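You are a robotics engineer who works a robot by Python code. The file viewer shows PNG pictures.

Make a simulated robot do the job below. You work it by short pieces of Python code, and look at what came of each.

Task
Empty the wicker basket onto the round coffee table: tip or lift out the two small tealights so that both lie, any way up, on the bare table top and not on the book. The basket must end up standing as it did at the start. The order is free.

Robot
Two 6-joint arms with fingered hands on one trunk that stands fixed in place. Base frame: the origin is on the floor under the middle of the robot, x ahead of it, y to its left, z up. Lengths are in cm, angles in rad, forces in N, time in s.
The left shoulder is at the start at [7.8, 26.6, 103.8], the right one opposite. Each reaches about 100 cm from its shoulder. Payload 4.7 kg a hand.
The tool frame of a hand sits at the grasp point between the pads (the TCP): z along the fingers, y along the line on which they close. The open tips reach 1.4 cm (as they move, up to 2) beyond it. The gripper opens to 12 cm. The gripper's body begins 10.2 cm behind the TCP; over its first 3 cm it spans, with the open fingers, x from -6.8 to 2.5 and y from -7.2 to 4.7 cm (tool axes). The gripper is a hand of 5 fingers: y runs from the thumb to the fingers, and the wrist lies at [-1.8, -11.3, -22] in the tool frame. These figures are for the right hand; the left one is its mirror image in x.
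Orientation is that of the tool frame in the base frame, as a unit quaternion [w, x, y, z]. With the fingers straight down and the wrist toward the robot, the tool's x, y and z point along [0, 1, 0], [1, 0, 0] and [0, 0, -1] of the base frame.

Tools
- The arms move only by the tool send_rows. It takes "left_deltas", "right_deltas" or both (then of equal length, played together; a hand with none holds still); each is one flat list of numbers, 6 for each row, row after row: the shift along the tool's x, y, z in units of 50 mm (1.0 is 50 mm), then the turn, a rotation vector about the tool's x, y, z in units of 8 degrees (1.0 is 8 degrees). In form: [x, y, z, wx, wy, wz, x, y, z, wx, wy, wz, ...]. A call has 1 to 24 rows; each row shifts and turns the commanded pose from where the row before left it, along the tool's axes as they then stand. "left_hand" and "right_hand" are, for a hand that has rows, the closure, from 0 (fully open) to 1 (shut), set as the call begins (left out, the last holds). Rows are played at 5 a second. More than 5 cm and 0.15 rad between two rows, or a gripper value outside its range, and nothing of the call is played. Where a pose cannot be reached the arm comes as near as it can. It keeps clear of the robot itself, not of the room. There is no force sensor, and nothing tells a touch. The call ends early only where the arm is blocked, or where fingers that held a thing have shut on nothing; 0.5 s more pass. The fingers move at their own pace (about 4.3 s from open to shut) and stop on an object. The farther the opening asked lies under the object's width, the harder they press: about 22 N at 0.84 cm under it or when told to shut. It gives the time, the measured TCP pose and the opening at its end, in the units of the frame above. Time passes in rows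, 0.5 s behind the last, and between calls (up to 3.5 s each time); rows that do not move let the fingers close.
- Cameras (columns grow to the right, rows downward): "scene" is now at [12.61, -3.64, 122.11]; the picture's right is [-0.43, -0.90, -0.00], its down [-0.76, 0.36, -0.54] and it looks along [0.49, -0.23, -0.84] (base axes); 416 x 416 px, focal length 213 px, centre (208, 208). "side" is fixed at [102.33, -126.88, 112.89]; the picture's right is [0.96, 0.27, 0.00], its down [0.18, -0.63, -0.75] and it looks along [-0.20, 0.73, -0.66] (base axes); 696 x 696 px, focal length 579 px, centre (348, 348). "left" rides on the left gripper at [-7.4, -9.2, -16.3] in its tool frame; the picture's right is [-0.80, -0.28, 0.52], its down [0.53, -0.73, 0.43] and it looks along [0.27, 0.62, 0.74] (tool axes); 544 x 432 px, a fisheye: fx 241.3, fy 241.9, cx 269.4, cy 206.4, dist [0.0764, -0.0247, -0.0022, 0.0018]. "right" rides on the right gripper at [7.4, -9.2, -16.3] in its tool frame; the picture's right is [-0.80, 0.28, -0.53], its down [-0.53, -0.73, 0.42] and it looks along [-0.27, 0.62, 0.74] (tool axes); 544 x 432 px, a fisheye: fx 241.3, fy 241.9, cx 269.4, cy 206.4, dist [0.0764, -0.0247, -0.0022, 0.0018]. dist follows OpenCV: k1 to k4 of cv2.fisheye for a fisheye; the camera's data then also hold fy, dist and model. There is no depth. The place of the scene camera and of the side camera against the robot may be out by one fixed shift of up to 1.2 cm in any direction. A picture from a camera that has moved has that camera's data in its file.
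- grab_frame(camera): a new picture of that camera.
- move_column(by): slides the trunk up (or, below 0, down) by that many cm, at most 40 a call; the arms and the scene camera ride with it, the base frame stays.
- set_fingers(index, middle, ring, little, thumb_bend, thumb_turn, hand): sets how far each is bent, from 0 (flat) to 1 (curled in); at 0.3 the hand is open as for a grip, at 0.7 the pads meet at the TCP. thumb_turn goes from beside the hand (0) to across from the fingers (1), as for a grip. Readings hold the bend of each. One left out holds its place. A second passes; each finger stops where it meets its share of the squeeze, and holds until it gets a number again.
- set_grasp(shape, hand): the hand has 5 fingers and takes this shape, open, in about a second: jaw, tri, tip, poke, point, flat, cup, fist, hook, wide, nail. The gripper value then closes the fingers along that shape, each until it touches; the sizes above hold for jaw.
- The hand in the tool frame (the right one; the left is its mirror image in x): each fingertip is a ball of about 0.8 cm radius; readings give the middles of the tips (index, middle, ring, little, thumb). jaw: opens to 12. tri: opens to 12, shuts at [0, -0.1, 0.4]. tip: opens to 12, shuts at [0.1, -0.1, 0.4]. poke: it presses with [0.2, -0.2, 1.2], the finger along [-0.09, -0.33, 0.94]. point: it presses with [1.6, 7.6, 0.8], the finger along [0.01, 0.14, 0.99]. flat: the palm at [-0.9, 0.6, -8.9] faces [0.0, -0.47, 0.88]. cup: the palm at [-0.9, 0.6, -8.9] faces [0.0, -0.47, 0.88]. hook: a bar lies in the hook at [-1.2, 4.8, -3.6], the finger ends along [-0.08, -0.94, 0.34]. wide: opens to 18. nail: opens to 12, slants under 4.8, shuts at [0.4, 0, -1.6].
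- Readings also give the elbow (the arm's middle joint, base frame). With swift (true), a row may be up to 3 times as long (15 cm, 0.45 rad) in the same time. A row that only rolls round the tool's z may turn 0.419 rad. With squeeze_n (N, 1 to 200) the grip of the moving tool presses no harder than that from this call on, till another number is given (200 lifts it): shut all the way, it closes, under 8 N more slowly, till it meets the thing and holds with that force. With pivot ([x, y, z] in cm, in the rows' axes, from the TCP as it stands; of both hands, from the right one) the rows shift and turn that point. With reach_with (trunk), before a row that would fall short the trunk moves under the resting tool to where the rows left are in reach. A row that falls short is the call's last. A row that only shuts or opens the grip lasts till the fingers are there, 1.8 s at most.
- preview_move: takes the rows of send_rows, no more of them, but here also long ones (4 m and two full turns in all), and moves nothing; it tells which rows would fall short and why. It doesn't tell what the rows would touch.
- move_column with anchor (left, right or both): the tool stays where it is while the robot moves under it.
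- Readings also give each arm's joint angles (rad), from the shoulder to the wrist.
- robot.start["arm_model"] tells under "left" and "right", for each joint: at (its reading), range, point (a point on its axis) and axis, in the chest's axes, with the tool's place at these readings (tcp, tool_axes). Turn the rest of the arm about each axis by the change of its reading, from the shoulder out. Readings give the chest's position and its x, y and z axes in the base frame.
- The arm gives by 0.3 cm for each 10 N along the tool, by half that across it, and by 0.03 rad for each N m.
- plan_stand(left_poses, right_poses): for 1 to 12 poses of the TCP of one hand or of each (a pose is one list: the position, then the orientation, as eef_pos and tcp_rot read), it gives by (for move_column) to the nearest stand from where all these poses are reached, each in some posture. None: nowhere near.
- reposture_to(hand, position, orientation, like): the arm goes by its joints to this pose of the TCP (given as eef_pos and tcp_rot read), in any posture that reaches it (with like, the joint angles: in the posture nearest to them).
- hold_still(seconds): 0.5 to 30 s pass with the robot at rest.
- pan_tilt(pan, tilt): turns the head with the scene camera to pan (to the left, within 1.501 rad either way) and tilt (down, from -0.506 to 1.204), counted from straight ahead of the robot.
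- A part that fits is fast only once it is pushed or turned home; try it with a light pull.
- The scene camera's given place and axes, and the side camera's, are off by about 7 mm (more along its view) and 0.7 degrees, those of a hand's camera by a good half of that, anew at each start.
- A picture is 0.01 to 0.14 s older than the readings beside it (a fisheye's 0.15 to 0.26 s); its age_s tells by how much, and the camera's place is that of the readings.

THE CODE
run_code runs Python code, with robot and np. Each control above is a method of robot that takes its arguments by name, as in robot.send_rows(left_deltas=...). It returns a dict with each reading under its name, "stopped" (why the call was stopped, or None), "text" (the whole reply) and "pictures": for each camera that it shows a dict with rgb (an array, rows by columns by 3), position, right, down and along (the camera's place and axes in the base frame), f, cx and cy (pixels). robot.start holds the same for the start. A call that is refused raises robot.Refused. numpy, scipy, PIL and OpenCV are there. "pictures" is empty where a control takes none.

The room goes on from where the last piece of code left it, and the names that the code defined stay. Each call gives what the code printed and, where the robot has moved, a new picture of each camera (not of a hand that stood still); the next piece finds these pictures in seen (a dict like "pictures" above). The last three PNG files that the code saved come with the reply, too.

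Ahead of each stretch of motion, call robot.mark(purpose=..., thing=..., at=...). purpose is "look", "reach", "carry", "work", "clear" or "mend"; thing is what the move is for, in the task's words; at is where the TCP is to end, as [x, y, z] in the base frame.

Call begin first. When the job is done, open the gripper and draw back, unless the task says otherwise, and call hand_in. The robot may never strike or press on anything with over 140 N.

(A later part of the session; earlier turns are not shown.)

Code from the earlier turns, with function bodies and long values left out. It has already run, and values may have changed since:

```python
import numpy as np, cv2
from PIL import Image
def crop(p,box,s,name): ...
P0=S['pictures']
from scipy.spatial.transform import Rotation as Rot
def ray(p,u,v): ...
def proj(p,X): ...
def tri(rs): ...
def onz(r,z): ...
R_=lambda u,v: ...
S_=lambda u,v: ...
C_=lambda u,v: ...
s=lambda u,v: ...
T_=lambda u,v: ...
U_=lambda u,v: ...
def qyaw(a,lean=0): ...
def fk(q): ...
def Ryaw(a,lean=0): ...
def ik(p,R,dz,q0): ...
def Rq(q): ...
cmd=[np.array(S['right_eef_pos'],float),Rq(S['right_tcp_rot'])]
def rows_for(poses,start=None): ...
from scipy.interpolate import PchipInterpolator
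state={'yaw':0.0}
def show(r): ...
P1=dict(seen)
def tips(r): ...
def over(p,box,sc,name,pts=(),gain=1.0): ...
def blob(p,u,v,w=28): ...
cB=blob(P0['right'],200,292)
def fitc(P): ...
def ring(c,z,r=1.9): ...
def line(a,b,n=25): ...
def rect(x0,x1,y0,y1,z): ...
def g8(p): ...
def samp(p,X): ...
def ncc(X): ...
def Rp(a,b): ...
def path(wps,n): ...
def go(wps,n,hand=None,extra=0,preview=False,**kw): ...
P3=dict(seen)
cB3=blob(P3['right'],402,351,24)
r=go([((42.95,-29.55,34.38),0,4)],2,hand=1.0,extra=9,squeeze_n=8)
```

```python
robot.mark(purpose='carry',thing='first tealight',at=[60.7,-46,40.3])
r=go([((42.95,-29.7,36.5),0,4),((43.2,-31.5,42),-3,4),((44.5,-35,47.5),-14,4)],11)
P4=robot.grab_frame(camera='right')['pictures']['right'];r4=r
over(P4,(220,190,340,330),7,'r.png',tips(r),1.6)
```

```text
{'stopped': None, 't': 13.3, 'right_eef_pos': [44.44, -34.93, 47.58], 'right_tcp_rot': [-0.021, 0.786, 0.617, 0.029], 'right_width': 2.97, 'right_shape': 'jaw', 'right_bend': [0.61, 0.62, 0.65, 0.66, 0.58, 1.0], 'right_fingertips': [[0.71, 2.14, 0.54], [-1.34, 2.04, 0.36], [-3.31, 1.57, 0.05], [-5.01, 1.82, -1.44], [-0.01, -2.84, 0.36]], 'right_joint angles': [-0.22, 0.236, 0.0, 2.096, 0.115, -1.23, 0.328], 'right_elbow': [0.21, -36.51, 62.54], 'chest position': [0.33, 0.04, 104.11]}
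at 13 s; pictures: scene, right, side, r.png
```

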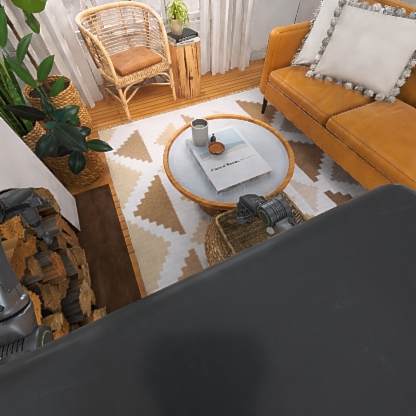

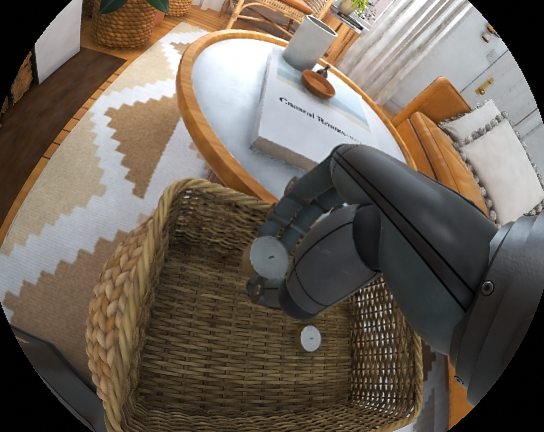

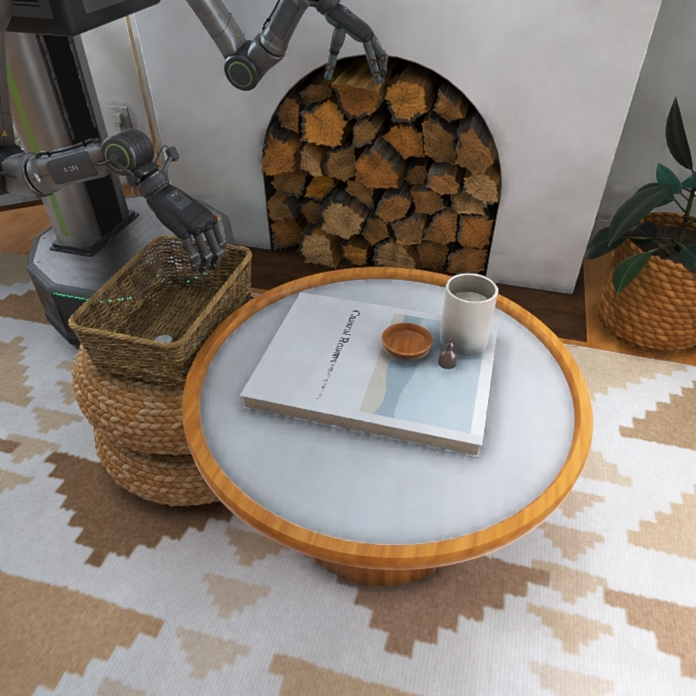

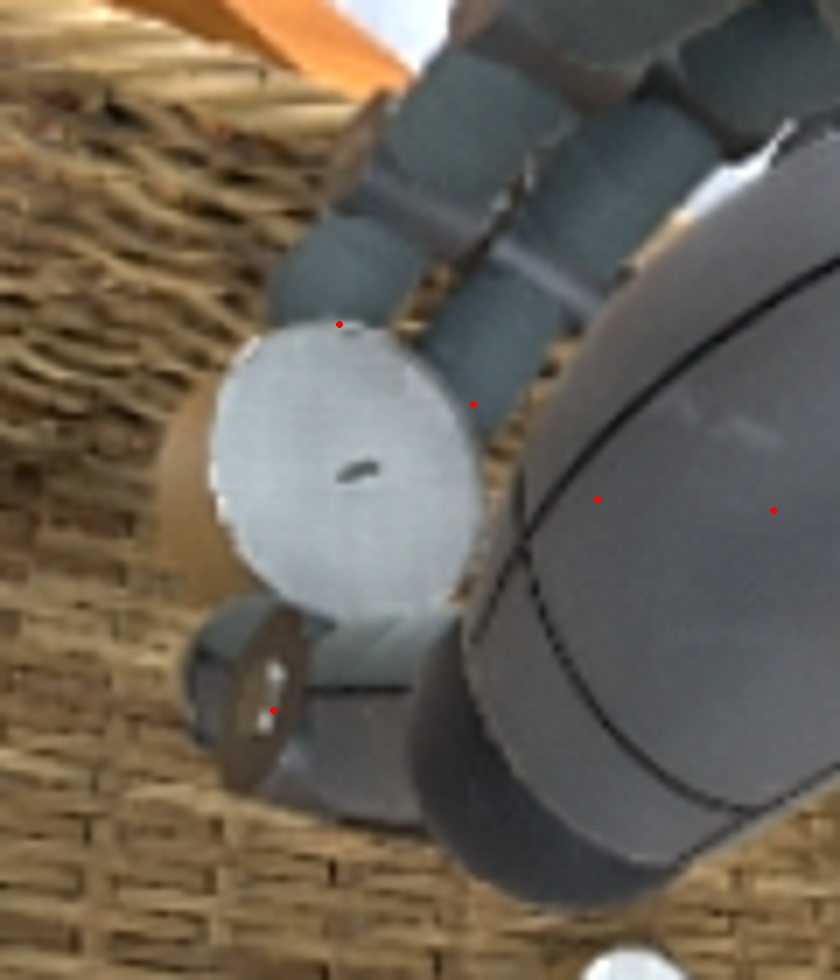

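```python
pts=np.vstack([[65.7,-34,41.9],[65.7,-34,38.5],line((65.7,-38,38.5),(65.7,-65,38.5),10)])
a=np.radians(np.arange(120,220,4));pts=np.vstack([pts,np.c_[88+33*np.cos(a),-51.9+33*np.sin(a),np.full(len(a),39.3)]])
over(P0['right'],(160,120,320,260),6,'a.png',pts)
over(P4,(200,90,340,220),7,'b.png',pts)
over(P1['right'],(250,70,350,160),8,'c.png',pts)
```

```text
at 13 s; pictures: a.png, b.png, c.png
```

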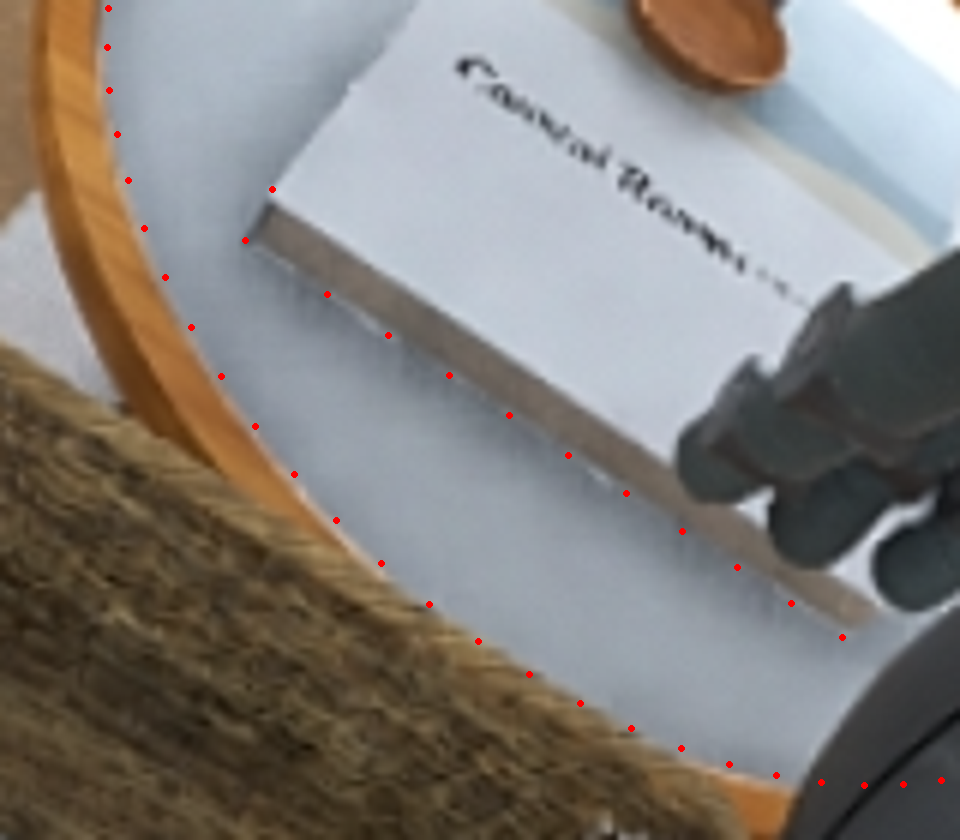

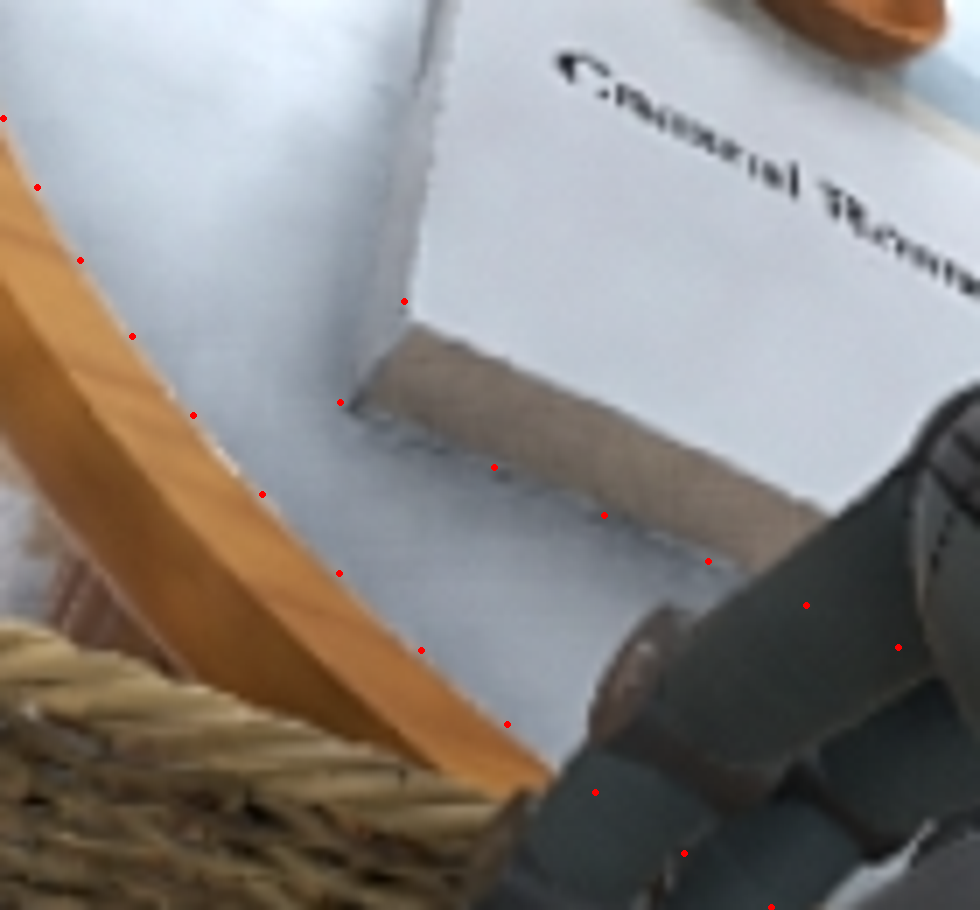

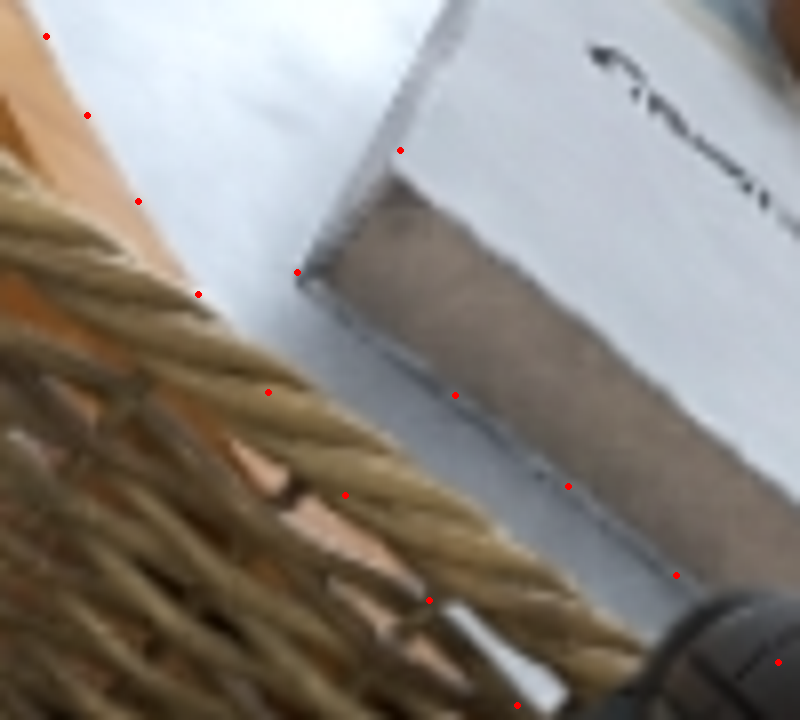

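```python
robot.mark(purpose='carry',thing='first tealight',at=[60.7,-46,40.2])
r=go([((49.5,-38.8,49.3),-30,4),((57.5,-44,48.2),-52,4),((60.5,-45.9,44),-60,4),((60.7,-46,40.15),-60,4)],17)
P5=robot.grab_frame(camera='right')['pictures']['right'];r5=r
over(P5,(200,170,360,340),6,'r.png',[],1.0)
over(robot.grab_frame(camera='side')['pictures']['side'],(170,250,320,400),6,'s.png',[],1.2)
```

```text
{'stopped': None, 't': 17.8, 'right_eef_pos': [60.81, -45.97, 40.27], 'right_tcp_rot': [-0.007, 0.965, 0.261, 0.034], 'right_width': 2.93, 'right_shape': 'jaw', 'right_bend': [0.61, 0.62, 0.65, 0.66, 0.58, 1.0], 'right_fingertips': [[0.71, 2.14, 0.54], [-1.19, 1.95, 0.51], [-3.31, 1.57, 0.05], [-5.01, 1.82, -1.44], [0.04, -2.89, 0.39]], 'right_joint angles': [0.204, 0.267, 0.0, 1.401, -0.288, -1.243, 1.169], 'right_elbow': [19.12, -37.05, 63.81], 'chest position': [0.28, 0.03, 104.04]}
at 18 s; pictures: scene, right, side, r.png, s.png
```

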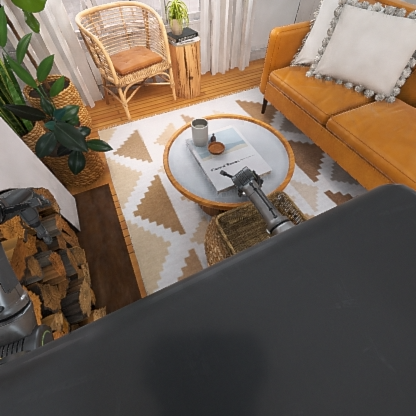

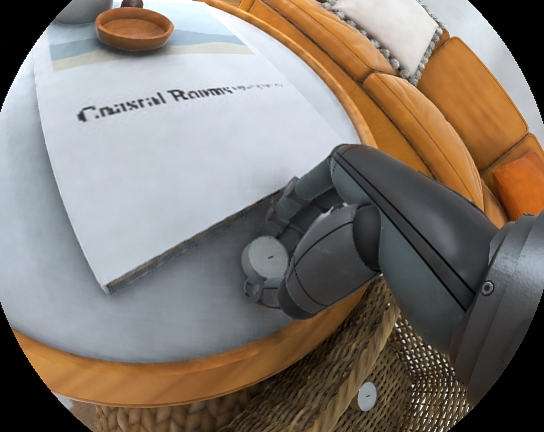

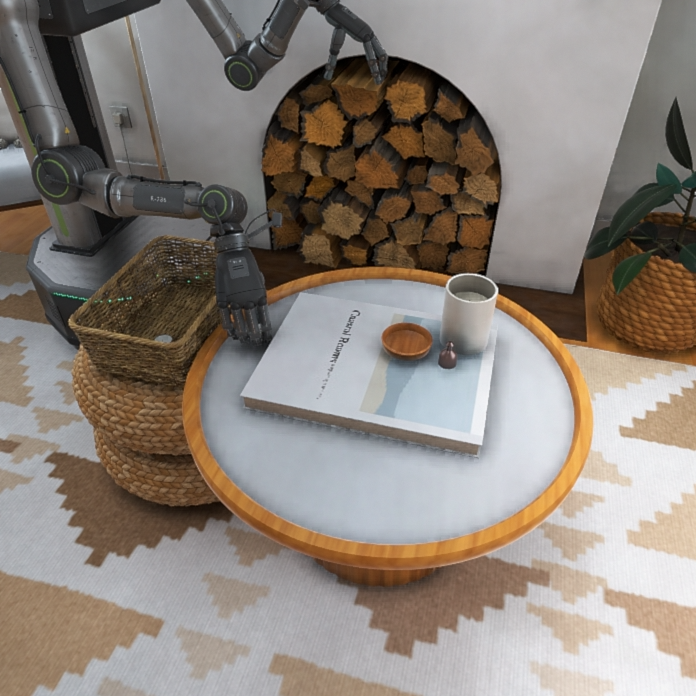

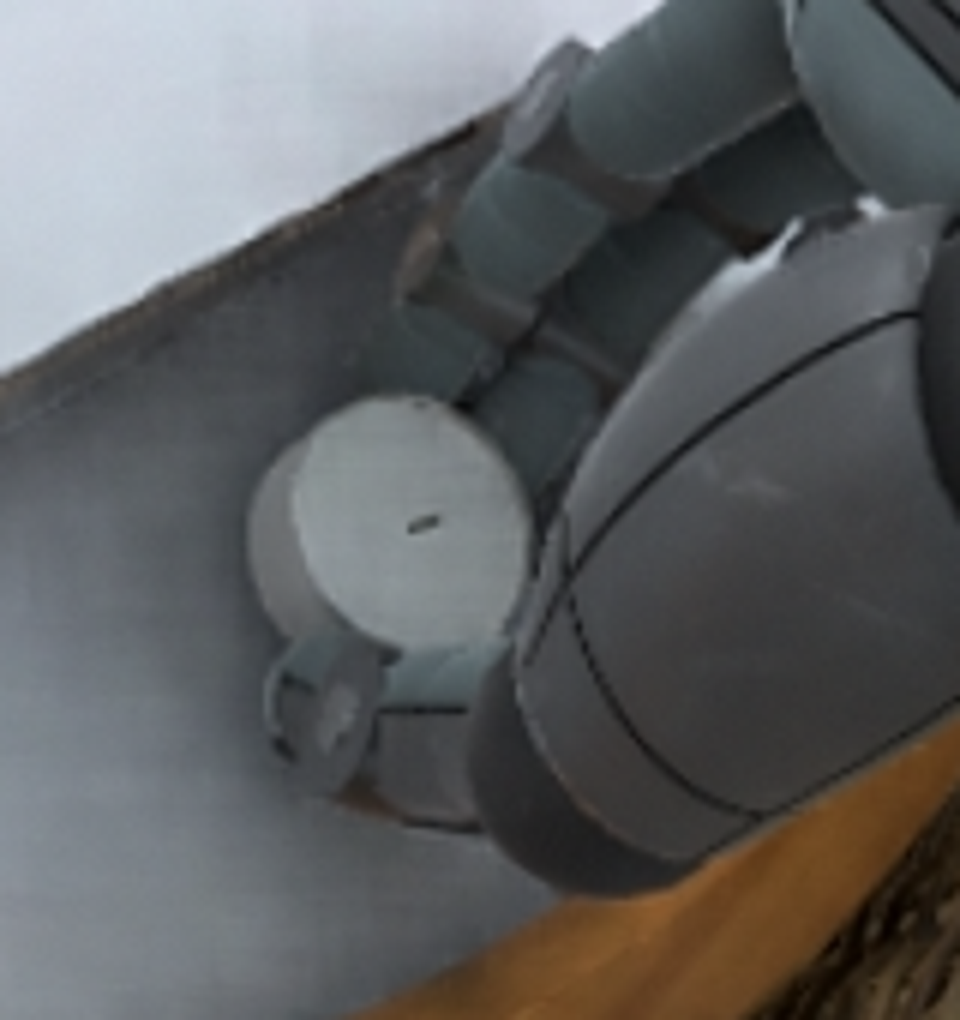

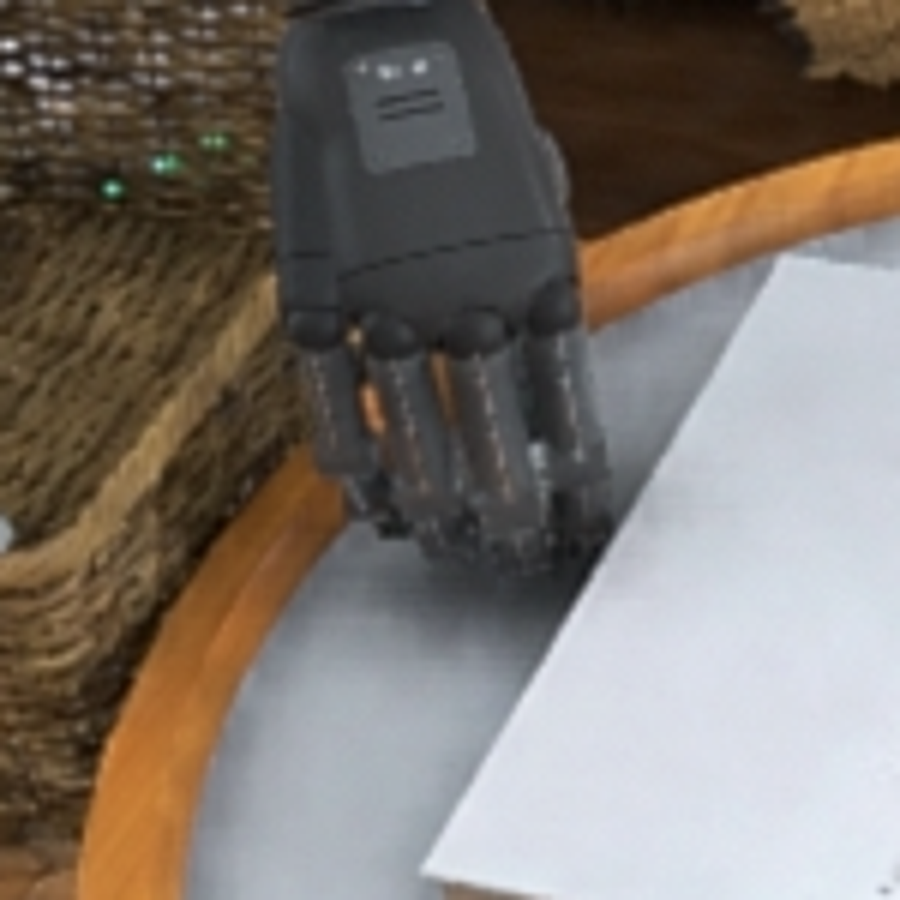

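```python
over(P5,(80,255,150,315),12,'r.png',[[65.7,-34.1,38.3],[65.7,-34.1,41.5]],1.0)
b=[ray(P4,200+345/7-.5,90+410/7-.5),ray(P1['right'],250+297/8-.5,70+283/8-.5),ray(P0['right'],160+245/6-.5,120+243/6-.5),ray(P5,110.5,294.5)]
print(tri(b),tri(b[::3]),tri(b[1::2]))
```

```text
(array([ 65.11, -34.2 ,  38.77]), [0.17, 0.19, 0.21, 0.42]) (array([ 65.04, -34.32,  38.83]), [0.3, 0.3]) (array([ 65.  , -34.33,  38.64]), [0.27, 0.27])
at 18 s; pictures: r.png
```

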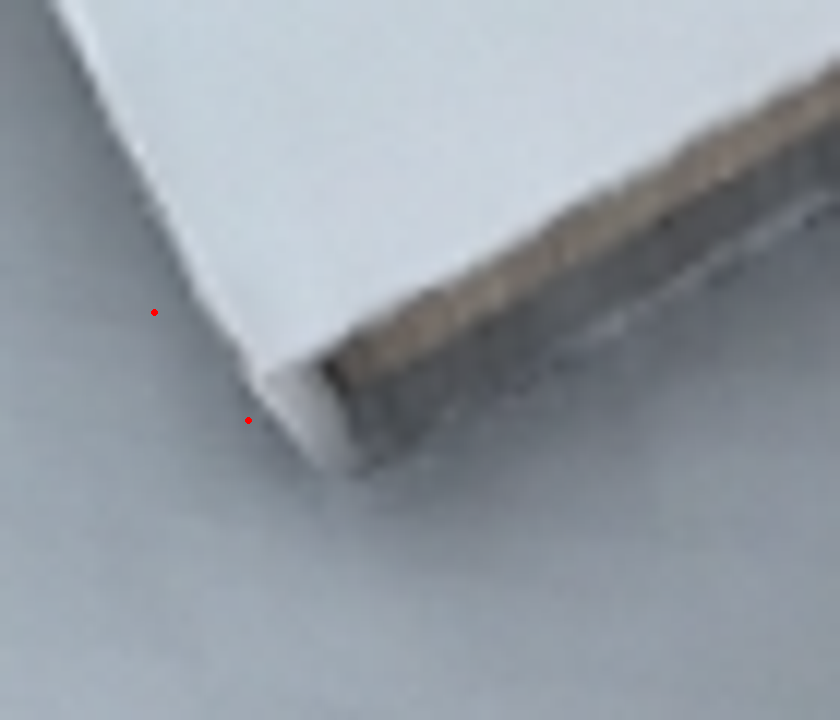

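```python
robot.mark(purpose='carry',thing='first tealight',at=[60.4,-46,40.0])
r=go([((60.35,-46,39.85),-60,4)],2)
robot.mark(purpose='clear',thing='first tealight',at=[60.4,-46,40.0])
r=robot.send_rows(right_deltas=[0.0]*6,right_hand=0.56);show(r)
P6=robot.grab_frame(camera='right')['pictures']['right']
over(P6,(200,170,360,340),6,'r.png',[],1.0)
```

```text
{'stopped': None, 't': 18.6, 'right_eef_pos': [60.4, -46.12, 40.24], 'right_tcp_rot': [-0.006, 0.964, 0.262, 0.035], 'right_width': 2.95, 'right_shape': 'jaw', 'right_bend': [0.61, 0.63, 0.65, 0.66, 0.58, 1.0], 'right_fingertips': [[0.71, 2.14, 0.54], [-1.19, 1.95, 0.51], [-3.31, 1.57, 0.05], [-5.01, 1.82, -1.44], [0.04, -2.89, 0.39]], 'right_joint angles': [0.197, 0.265, 0.0, 1.408, -0.293, -1.239, 1.171], 'right_elbow': [19.08, -37.22, 63.77], 'chest position': [0.23, 0.07, 104.05]}
{'stopped': None, 't': 20.5, 'right_eef_pos': [60.33, -45.99, 40.32], 'right_tcp_rot': [-0.004, 0.965, 0.26, 0.035], 'right_width': 4.99, 'right_shape': 'jaw', 'right_bend': [0.53, 0.51, 0.52, 0.53, 0.56, 1.0], 'right_fingertips': [[0.74, 3.43, 0.47], [-1.31, 3.64, 0.38], [-3.3, 3.52, 0.16], [-5.09, 3.72, -1.54], [0.03, -2.71, 0.32]], 'right_joint angles': [0.195, 0.264, 0.0, 1.408, -0.298, -1.239, 1.169], 'right_elbow': [18.66, -37.28, 63.99], 'chest position': [0.23, 0.07, 104.04]}
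at 21 s; pictures: scene, right, side, r.png
```

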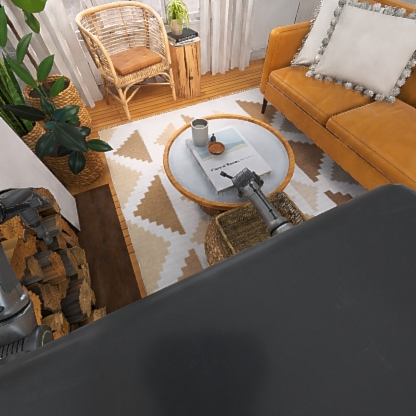

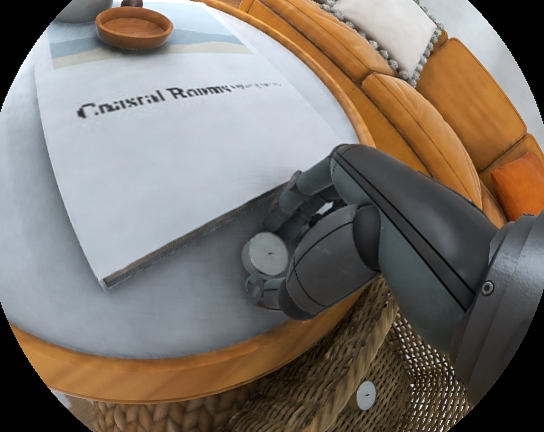

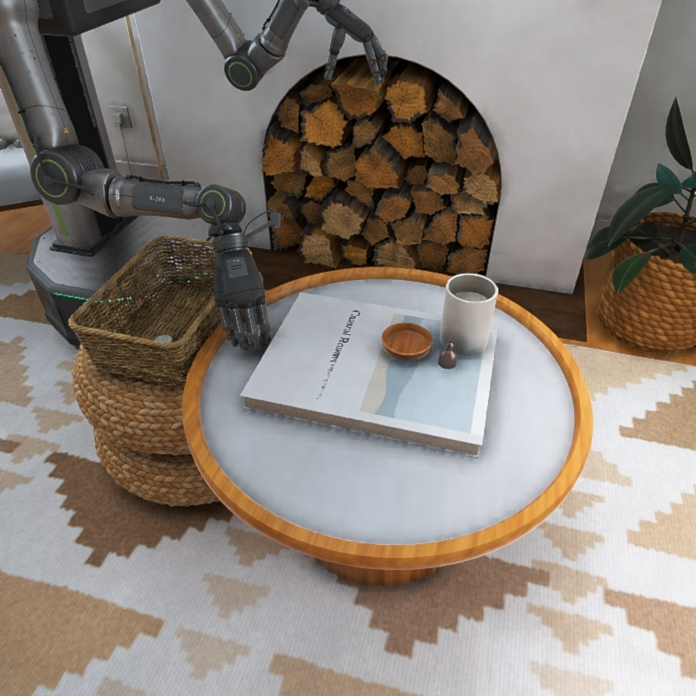

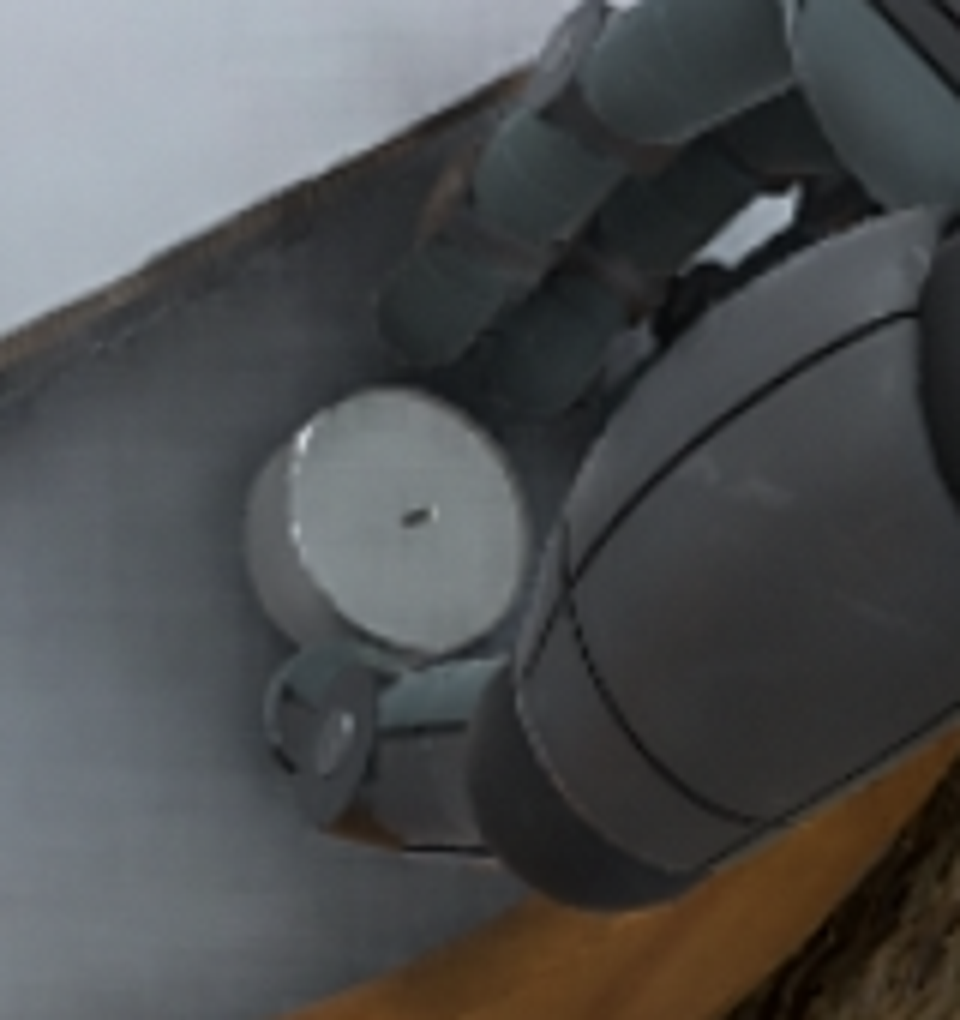

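```python
print(onz(ray(P6,366,395),34.55))
robot.mark(purpose='clear',thing='first tealight',at=[60,-45.9,44])
r=go([((60.25,-45.85,41.5),-60,4),((60.0,-45.9,44.5),-58,4)],4)
robot.mark(purpose='reach',thing='second tealight',at=[39.5,-48.6,34.85])
r=go([((57,-46.3,48.6),-48,4),((49,-47.5,49.5),-25,4),((41.5,-48.4,46.5),-5,3),((39.5,-48.6,40),0,2),((39.45,-48.6,37),0,2)],17,hand=0.47)
P7=robot.grab_frame(camera='right')['pictures']['right']
over(P7,(200,190,340,330),7,'r.png',np.vstack([tips(r),ring((39.45,-48.78),34.55)]),1.6)
```

```text
[ 39.06 -48.93  34.55]
{'stopped': None, 't': 22.2, 'right_eef_pos': [59.98, -45.67, 44.52], 'right_tcp_rot': [-0.007, 0.961, 0.273, 0.034], 'right_width': 5.25, 'right_shape': 'jaw', 'right_bend': [0.53, 0.53, 0.52, 0.52, 0.52, 1.0], 'right_fingertips': [[0.74, 3.43, 0.47], [-1.31, 3.4, 0.47], [-3.3, 3.52, 0.16], [-5.13, 3.78, -1.47], [-0.02, -3.64, 0.3]], 'right_joint angles': [0.182, 0.288, 0.0, 1.559, -0.251, -1.358, 1.107], 'right_elbow': [18.16, -38.27, 63.82], 'chest position': [0.27, 0.03, 104.04]}
{'stopped': None, 't': 26.0, 'right_eef_pos': [39.35, -48.52, 37.07], 'right_tcp_rot': [-0.012, 0.706, 0.708, 0.01], 'right_width': 6.26, 'right_shape': 'jaw', 'right_bend': [0.49, 0.49, 0.49, 0.49, 0.49, 1.0], 'right_fingertips': [[0.67, 4.03, 0.43], [-1.3, 3.94, 0.46], [-3.33, 3.89, 0.03], [-5.09, 4.28, -1.44], [0.03, -4.07, 0.27]], 'right_joint angles': [-0.314, 0.539, 0.0, 1.681, 0.611, -0.721, -0.066], 'right_elbow': [-3.47, -48.11, 67.94], 'chest position': [0.26, -0.12, 104.13]}
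at 26 s; pictures: scene, right, side, r.png
```

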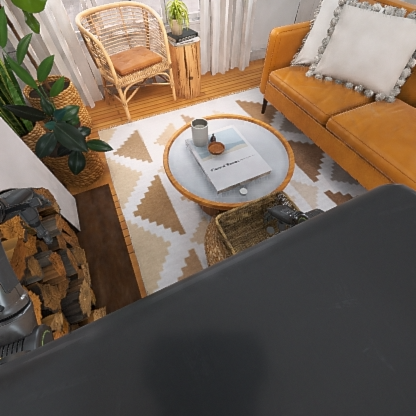

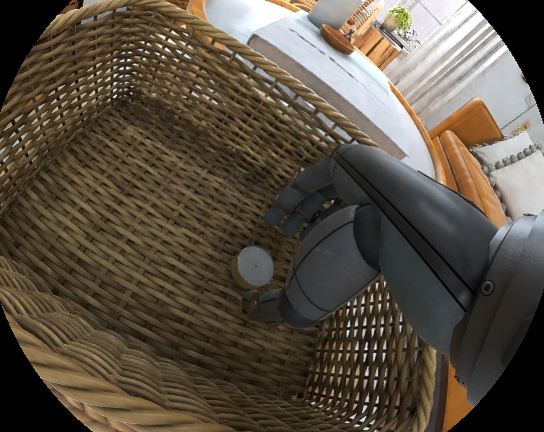

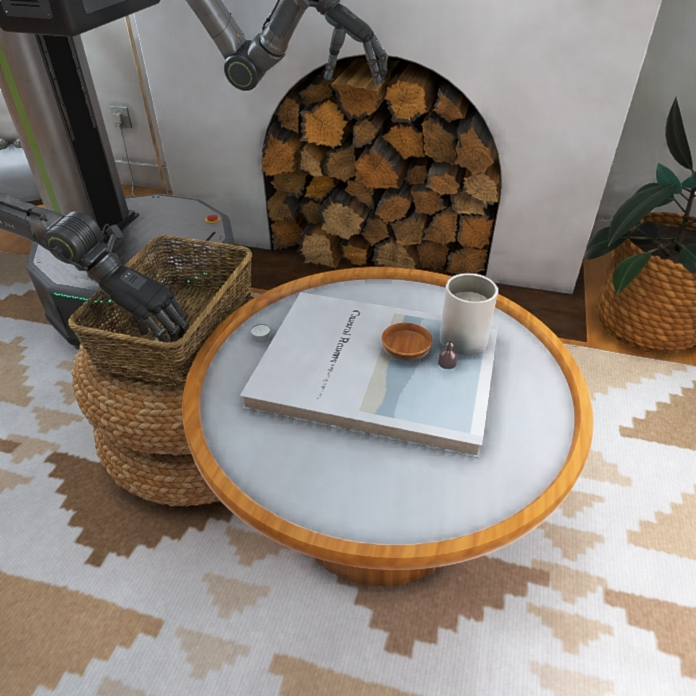

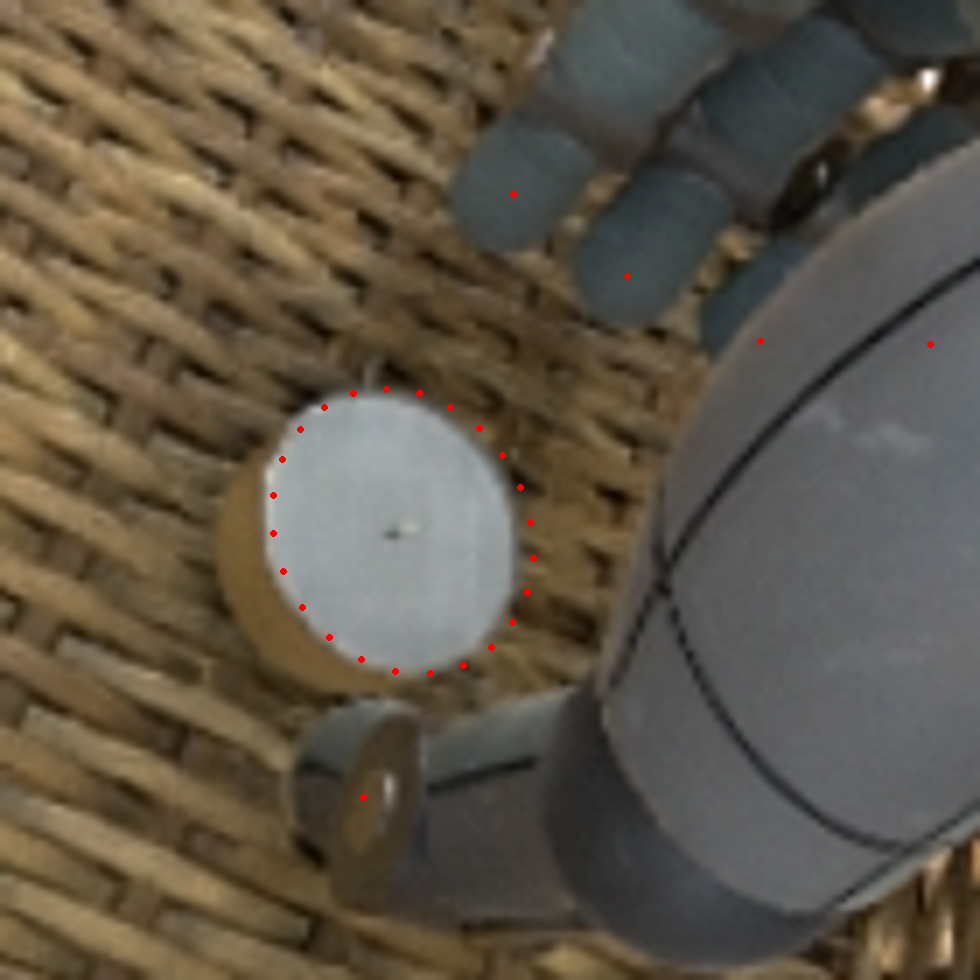

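```python
robot.mark(purpose='reach',thing='second tealight',at=[39.4,-48.5,34.85])
r=go([((39.5,-48.5,34.72),0,2)],4)
p=robot.grab_frame(camera='right')['pictures']['right']
u,v=proj(p,[39.4,-48.65,34.55])[0].round().astype(int)
c=p['rgb'][v-12:v+12,u-10:u+10].reshape(-1,3).astype(float);ok=(c[:,2]>0.9*c[:,0]).mean();print('grey share',ok)
if ok>0.85:
    r=robot.send_rows(right_deltas=[0.0]*6,right_hand=1.0,squeeze_n=8);show(r)
P8=robot.grab_frame(camera='right')['pictures']['right']
over(P8,(200,190,340,330),7,'r.png',tips(r),1.6)
```

```text
{'stopped': None, 't': 27.4, 'right_eef_pos': [39.49, -48.34, 34.77], 'right_tcp_rot': [-0.011, 0.707, 0.707, 0.011], 'right_width': 6.26, 'right_shape': 'jaw', 'right_bend': [0.49, 0.49, 0.49, 0.49, 0.49, 1.0], 'right_fingertips': [[0.67, 4.03, 0.43], [-1.3, 3.94, 0.46], [-3.33, 3.89, 0.03], [-5.09, 4.28, -1.44], [0.03, -4.07, 0.27]], 'right_joint angles': [-0.295, 0.506, 0.0, 1.607, 0.621, -0.679, -0.122], 'right_elbow': [-2.66, -47.13, 67.48], 'chest position': [0.25, -0.11, 104.13]}
grey share 1.0
{'stopped': None, 't': 29.6, 'right_eef_pos': [39.48, -48.35, 34.73], 'right_tcp_rot': [-0.011, 0.707, 0.707, 0.011], 'right_width': 3.05, 'right_shape': 'jaw', 'right_bend': [0.6, 0.61, 0.64, 0.65, 0.58, 1.0], 'right_fingertips': [[0.74, 2.32, 0.58], [-1.46, 2.18, 0.42], [-3.23, 1.66, 0.06], [-4.95, 1.94, -1.35], [0.05, -2.69, 0.23]], 'right_joint angles': [-0.295, 0.506, 0.0, 1.606, 0.621, -0.679, -0.124], 'right_elbow': [-2.66, -47.13, 67.48], 'chest position': [0.24, -0.1, 104.13]}
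at 30 s; pictures: scene, right, side, r.png
```

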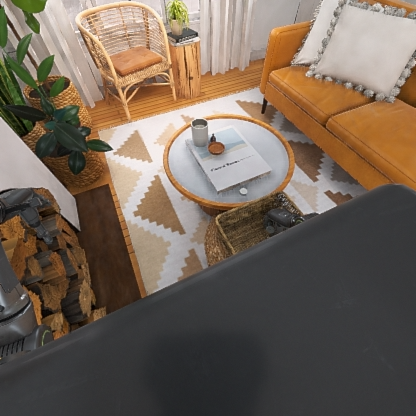

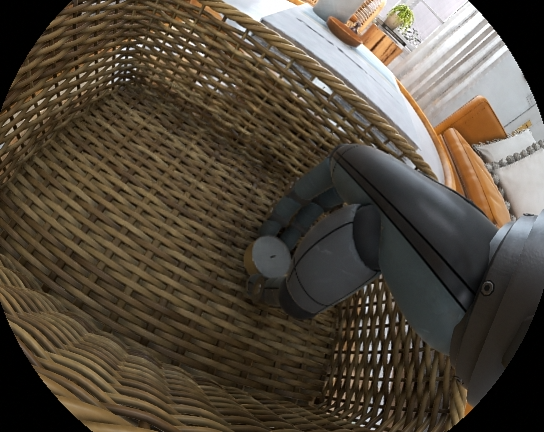

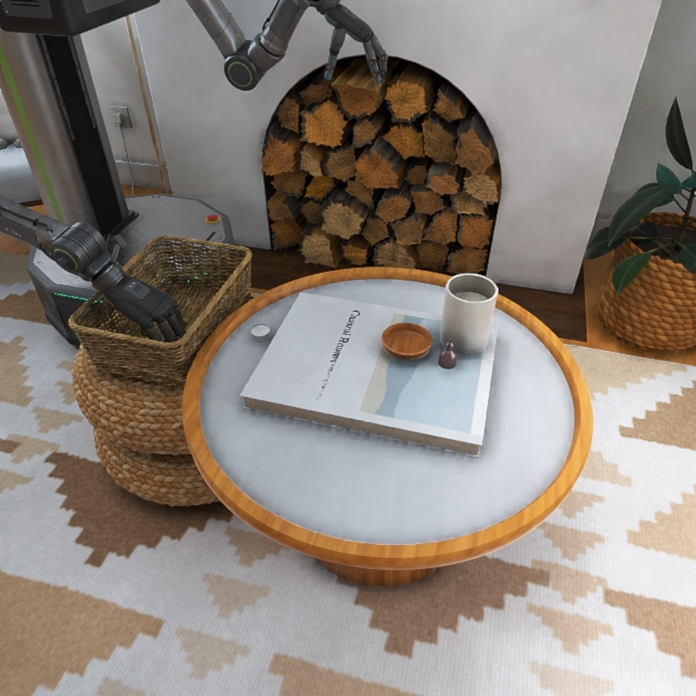

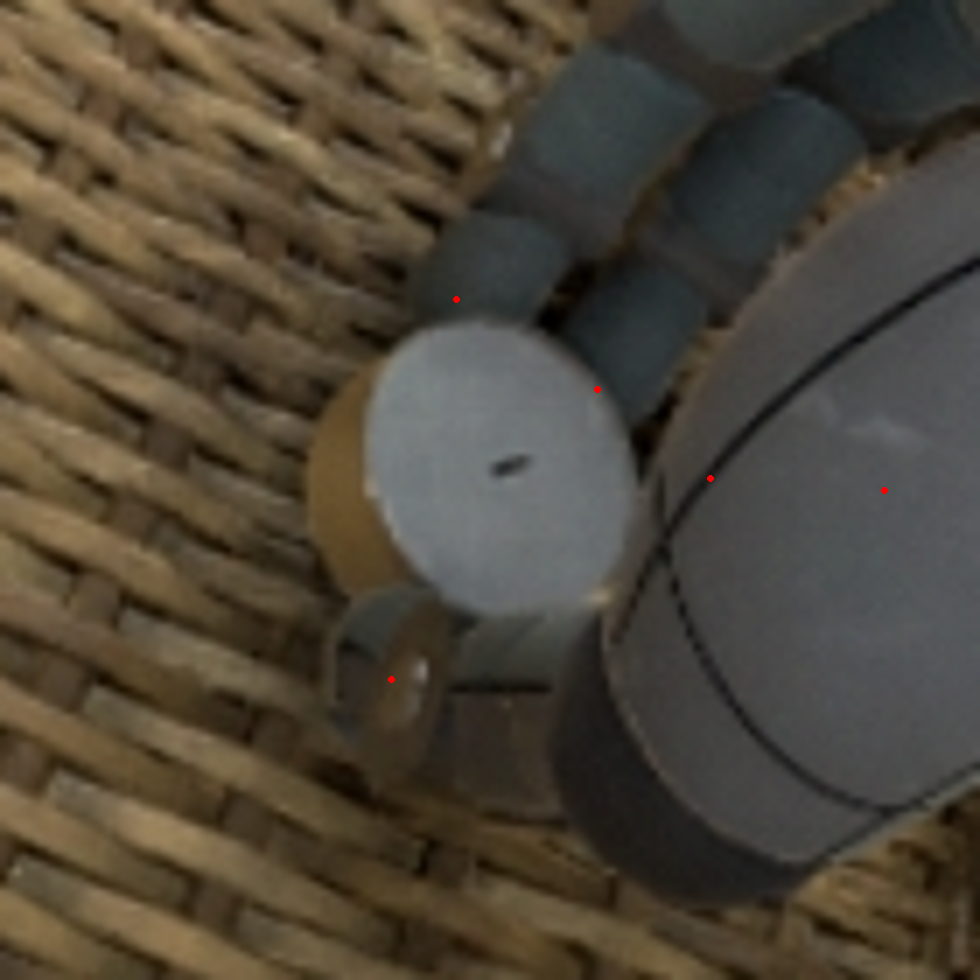

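```python
robot.mark(purpose='carry',thing='second tealight',at=[60.2,-55.5,40.2])
W=[((39.5,-48.5,38),0,2),((41.3,-48.8,46),-6,2),((49,-51.3,49.7),-28,2),((57.3,-54.4,48.2),-52,2),((60.1,-55.5,44),-60,2),((60.2,-55.5,40.12),-60,2)]
print(np.abs(np.diff(path(W,24),axis=0)).max(0))
r=go(W,24)
P9=robot.grab_frame(camera='right')['pictures']['right']
over(P9,(160,170,360,380),5,'r.png',[],1.0)
```

```text
[2.05993561 0.71836471 2.00339715 5.81799568 0.        ]
{'stopped': None, 't': 34.9, 'right_eef_pos': [60.17, -55.5, 40.24], 'right_tcp_rot': [-0.007, 0.966, 0.26, 0.017], 'right_width': 2.93, 'right_shape': 'jaw', 'right_bend': [0.6, 0.61, 0.64, 0.65, 0.59, 1.0], 'right_fingertips': [[0.78, 2.25, 0.58], [-1.31, 2.19, 0.45], [-3.23, 1.66, 0.06], [-4.95, 1.94, -1.35], [0.02, -2.76, 0.4]], 'right_joint angles': [0.22, 0.429, 0.0, 1.29, -0.129, -1.171, 1.134], 'right_elbow': [19.74, -44.11, 66.42], 'chest position': [0.33, -0.04, 104.08]}
at 35 s; pictures: scene, right, side, r.png
```

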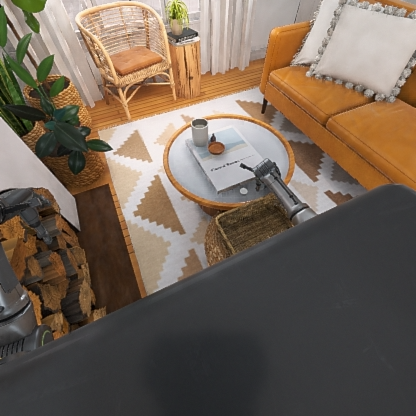

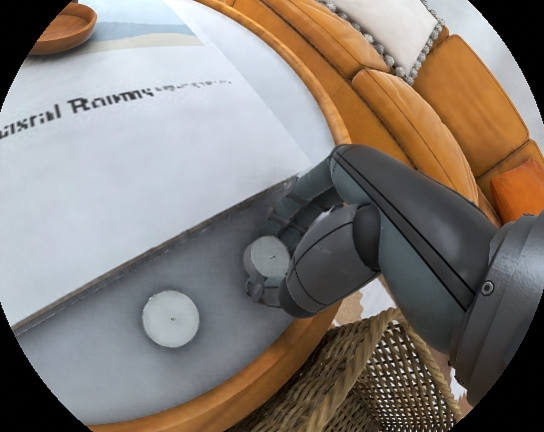

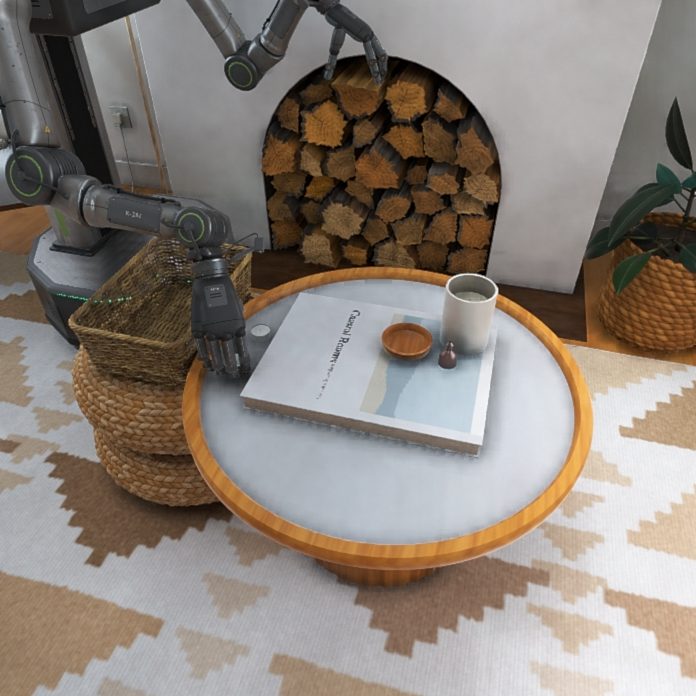

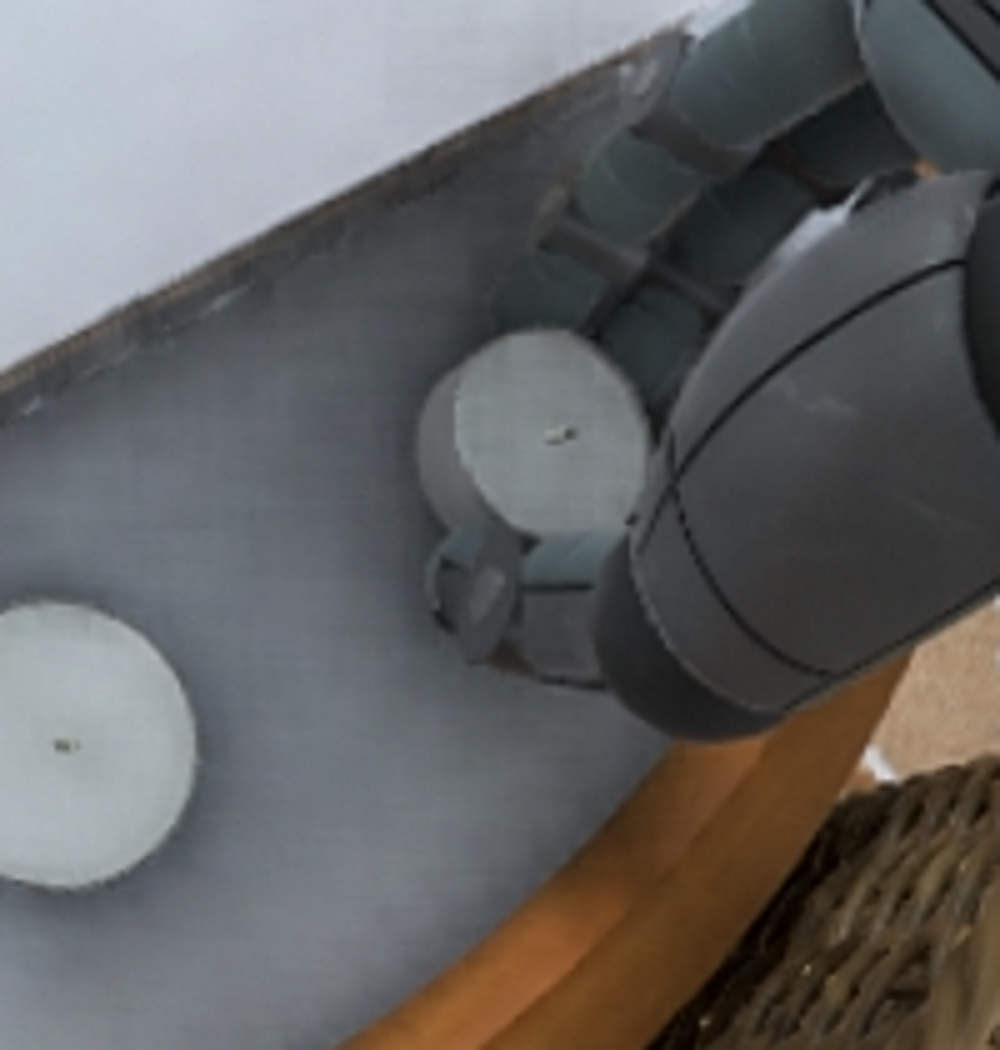

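```python
robot.mark(purpose='clear',thing='second tealight',at=[50,-53,61])
r=robot.send_rows(right_deltas=[0.0]*6*3,right_hand=0.55);show(r)
if r['right_width']>4.5:
    r=go([((60.1,-55.4,45),-60,2)],4)
    r=go([((58.5,-55,53),-54,1),((50,-53,61),-35,0)],11,hand=0.0)
F={k:robot.grab_frame(camera=k)['pictures'][k] for k in ('side','scene')}
a=np.vstack([P0['side']['rgb'][220:470,55:515],F['side']['rgb'][220:470,55:515]])
Image.fromarray(a).resize((int(a.shape[1]*2.4),int(a.shape[0]*2.4)),Image.BICUBIC).save('s.png')
for box in [(70,325,180,380),(225,245,252,300),(310,300,500,450)]:
    A=cv2.cvtColor(P0['side']['rgb'][box[1]:box[3],box[0]:box[2]],cv2.COLOR_RGB2GRAY).astype(np.float32)
    B=cv2.cvtColor(F['side']['rgb'][box[1]:box[3],box[0]:box[2]],cv2.COLOR_RGB2GRAY).astype(np.float32)
    print(cv2.phaseCorrelate(A,B))
```

```text
{'stopped': None, 't': 37.2, 'right_eef_pos': [60.34, -55.59, 40.3], 'right_tcp_rot': [-0.004, 0.965, 0.26, 0.016], 'right_width': 5.53, 'right_shape': 'jaw', 'right_bend': [0.52, 0.52, 0.52, 0.52, 0.51, 1.0], 'right_fingertips': [[0.69, 3.65, 0.44], [-1.32, 3.61, 0.51], [-3.3, 3.55, 0.05], [-4.92, 3.83, -1.36], [0.04, -3.69, 0.32]], 'right_joint angles': [0.218, 0.429, 0.0, 1.29, -0.134, -1.169, 1.134], 'right_elbow': [20.01, -43.98, 66.58], 'chest position': [0.34, -0.04, 104.08]}
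{'stopped': None, 't': 38.8, 'right_eef_pos': [60.1, -55.32, 45.09], 'right_tcp_rot': [-0.005, 0.965, 0.26, 0.016], 'right_width': 5.45, 'right_shape': 'jaw', 'right_bend': [0.52, 0.52, 0.52, 0.52, 0.51, 1.0], 'right_fingertips': [[0.69, 3.65, 0.44], [-1.29, 3.54, 0.49], [-3.3, 3.55, 0.05], [-4.92, 3.83, -1.36], [0.04, -3.69, 0.32]], 'right_joint angles': [0.206, 0.468, 0.0, 1.445, -0.087, -1.311, 1.112], 'right_elbow': [19.02, -45.35, 67.09], 'chest position': [0.35, -0.05, 104.08]}
{'stopped': None, 't': 41.5, 'right_eef_pos': [49.86, -52.93, 61.01], 'right_tcp_rot': [-0.001, 0.887, 0.463, 0.0], 'right_width': 11.86, 'right_shape': 'jaw', 'right_bend': [0.31, 0.3, 0.3, 0.3, 0.31, 0.97], 'right_fingertips': [[0.74, 6.8, 0.41], [-1.25, 6.7, 0.53], [-3.27, 6.96, 0.01], [-5.16, 6.7, -2.23], [-0.01, -6.89, 0.23]], 'right_joint angles': [-0.023, 0.805, 0.0, 2.1, 0.337, -1.524, 0.92], 'right_elbow': [9.39, -57.52, 73.92], 'chest position': [0.29, -0.08, 104.08]}
((0.16569290790641844, -0.05419981724155676), 0.9108670567141639)
((1.0338571145826538, 0.05690291907323086), 0.8694593918176345)
((-0.014474184372133436, -0.0016394747328689618), 0.9868137996726566)
at 41 s; pictures: scene, right, side, s.png
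```

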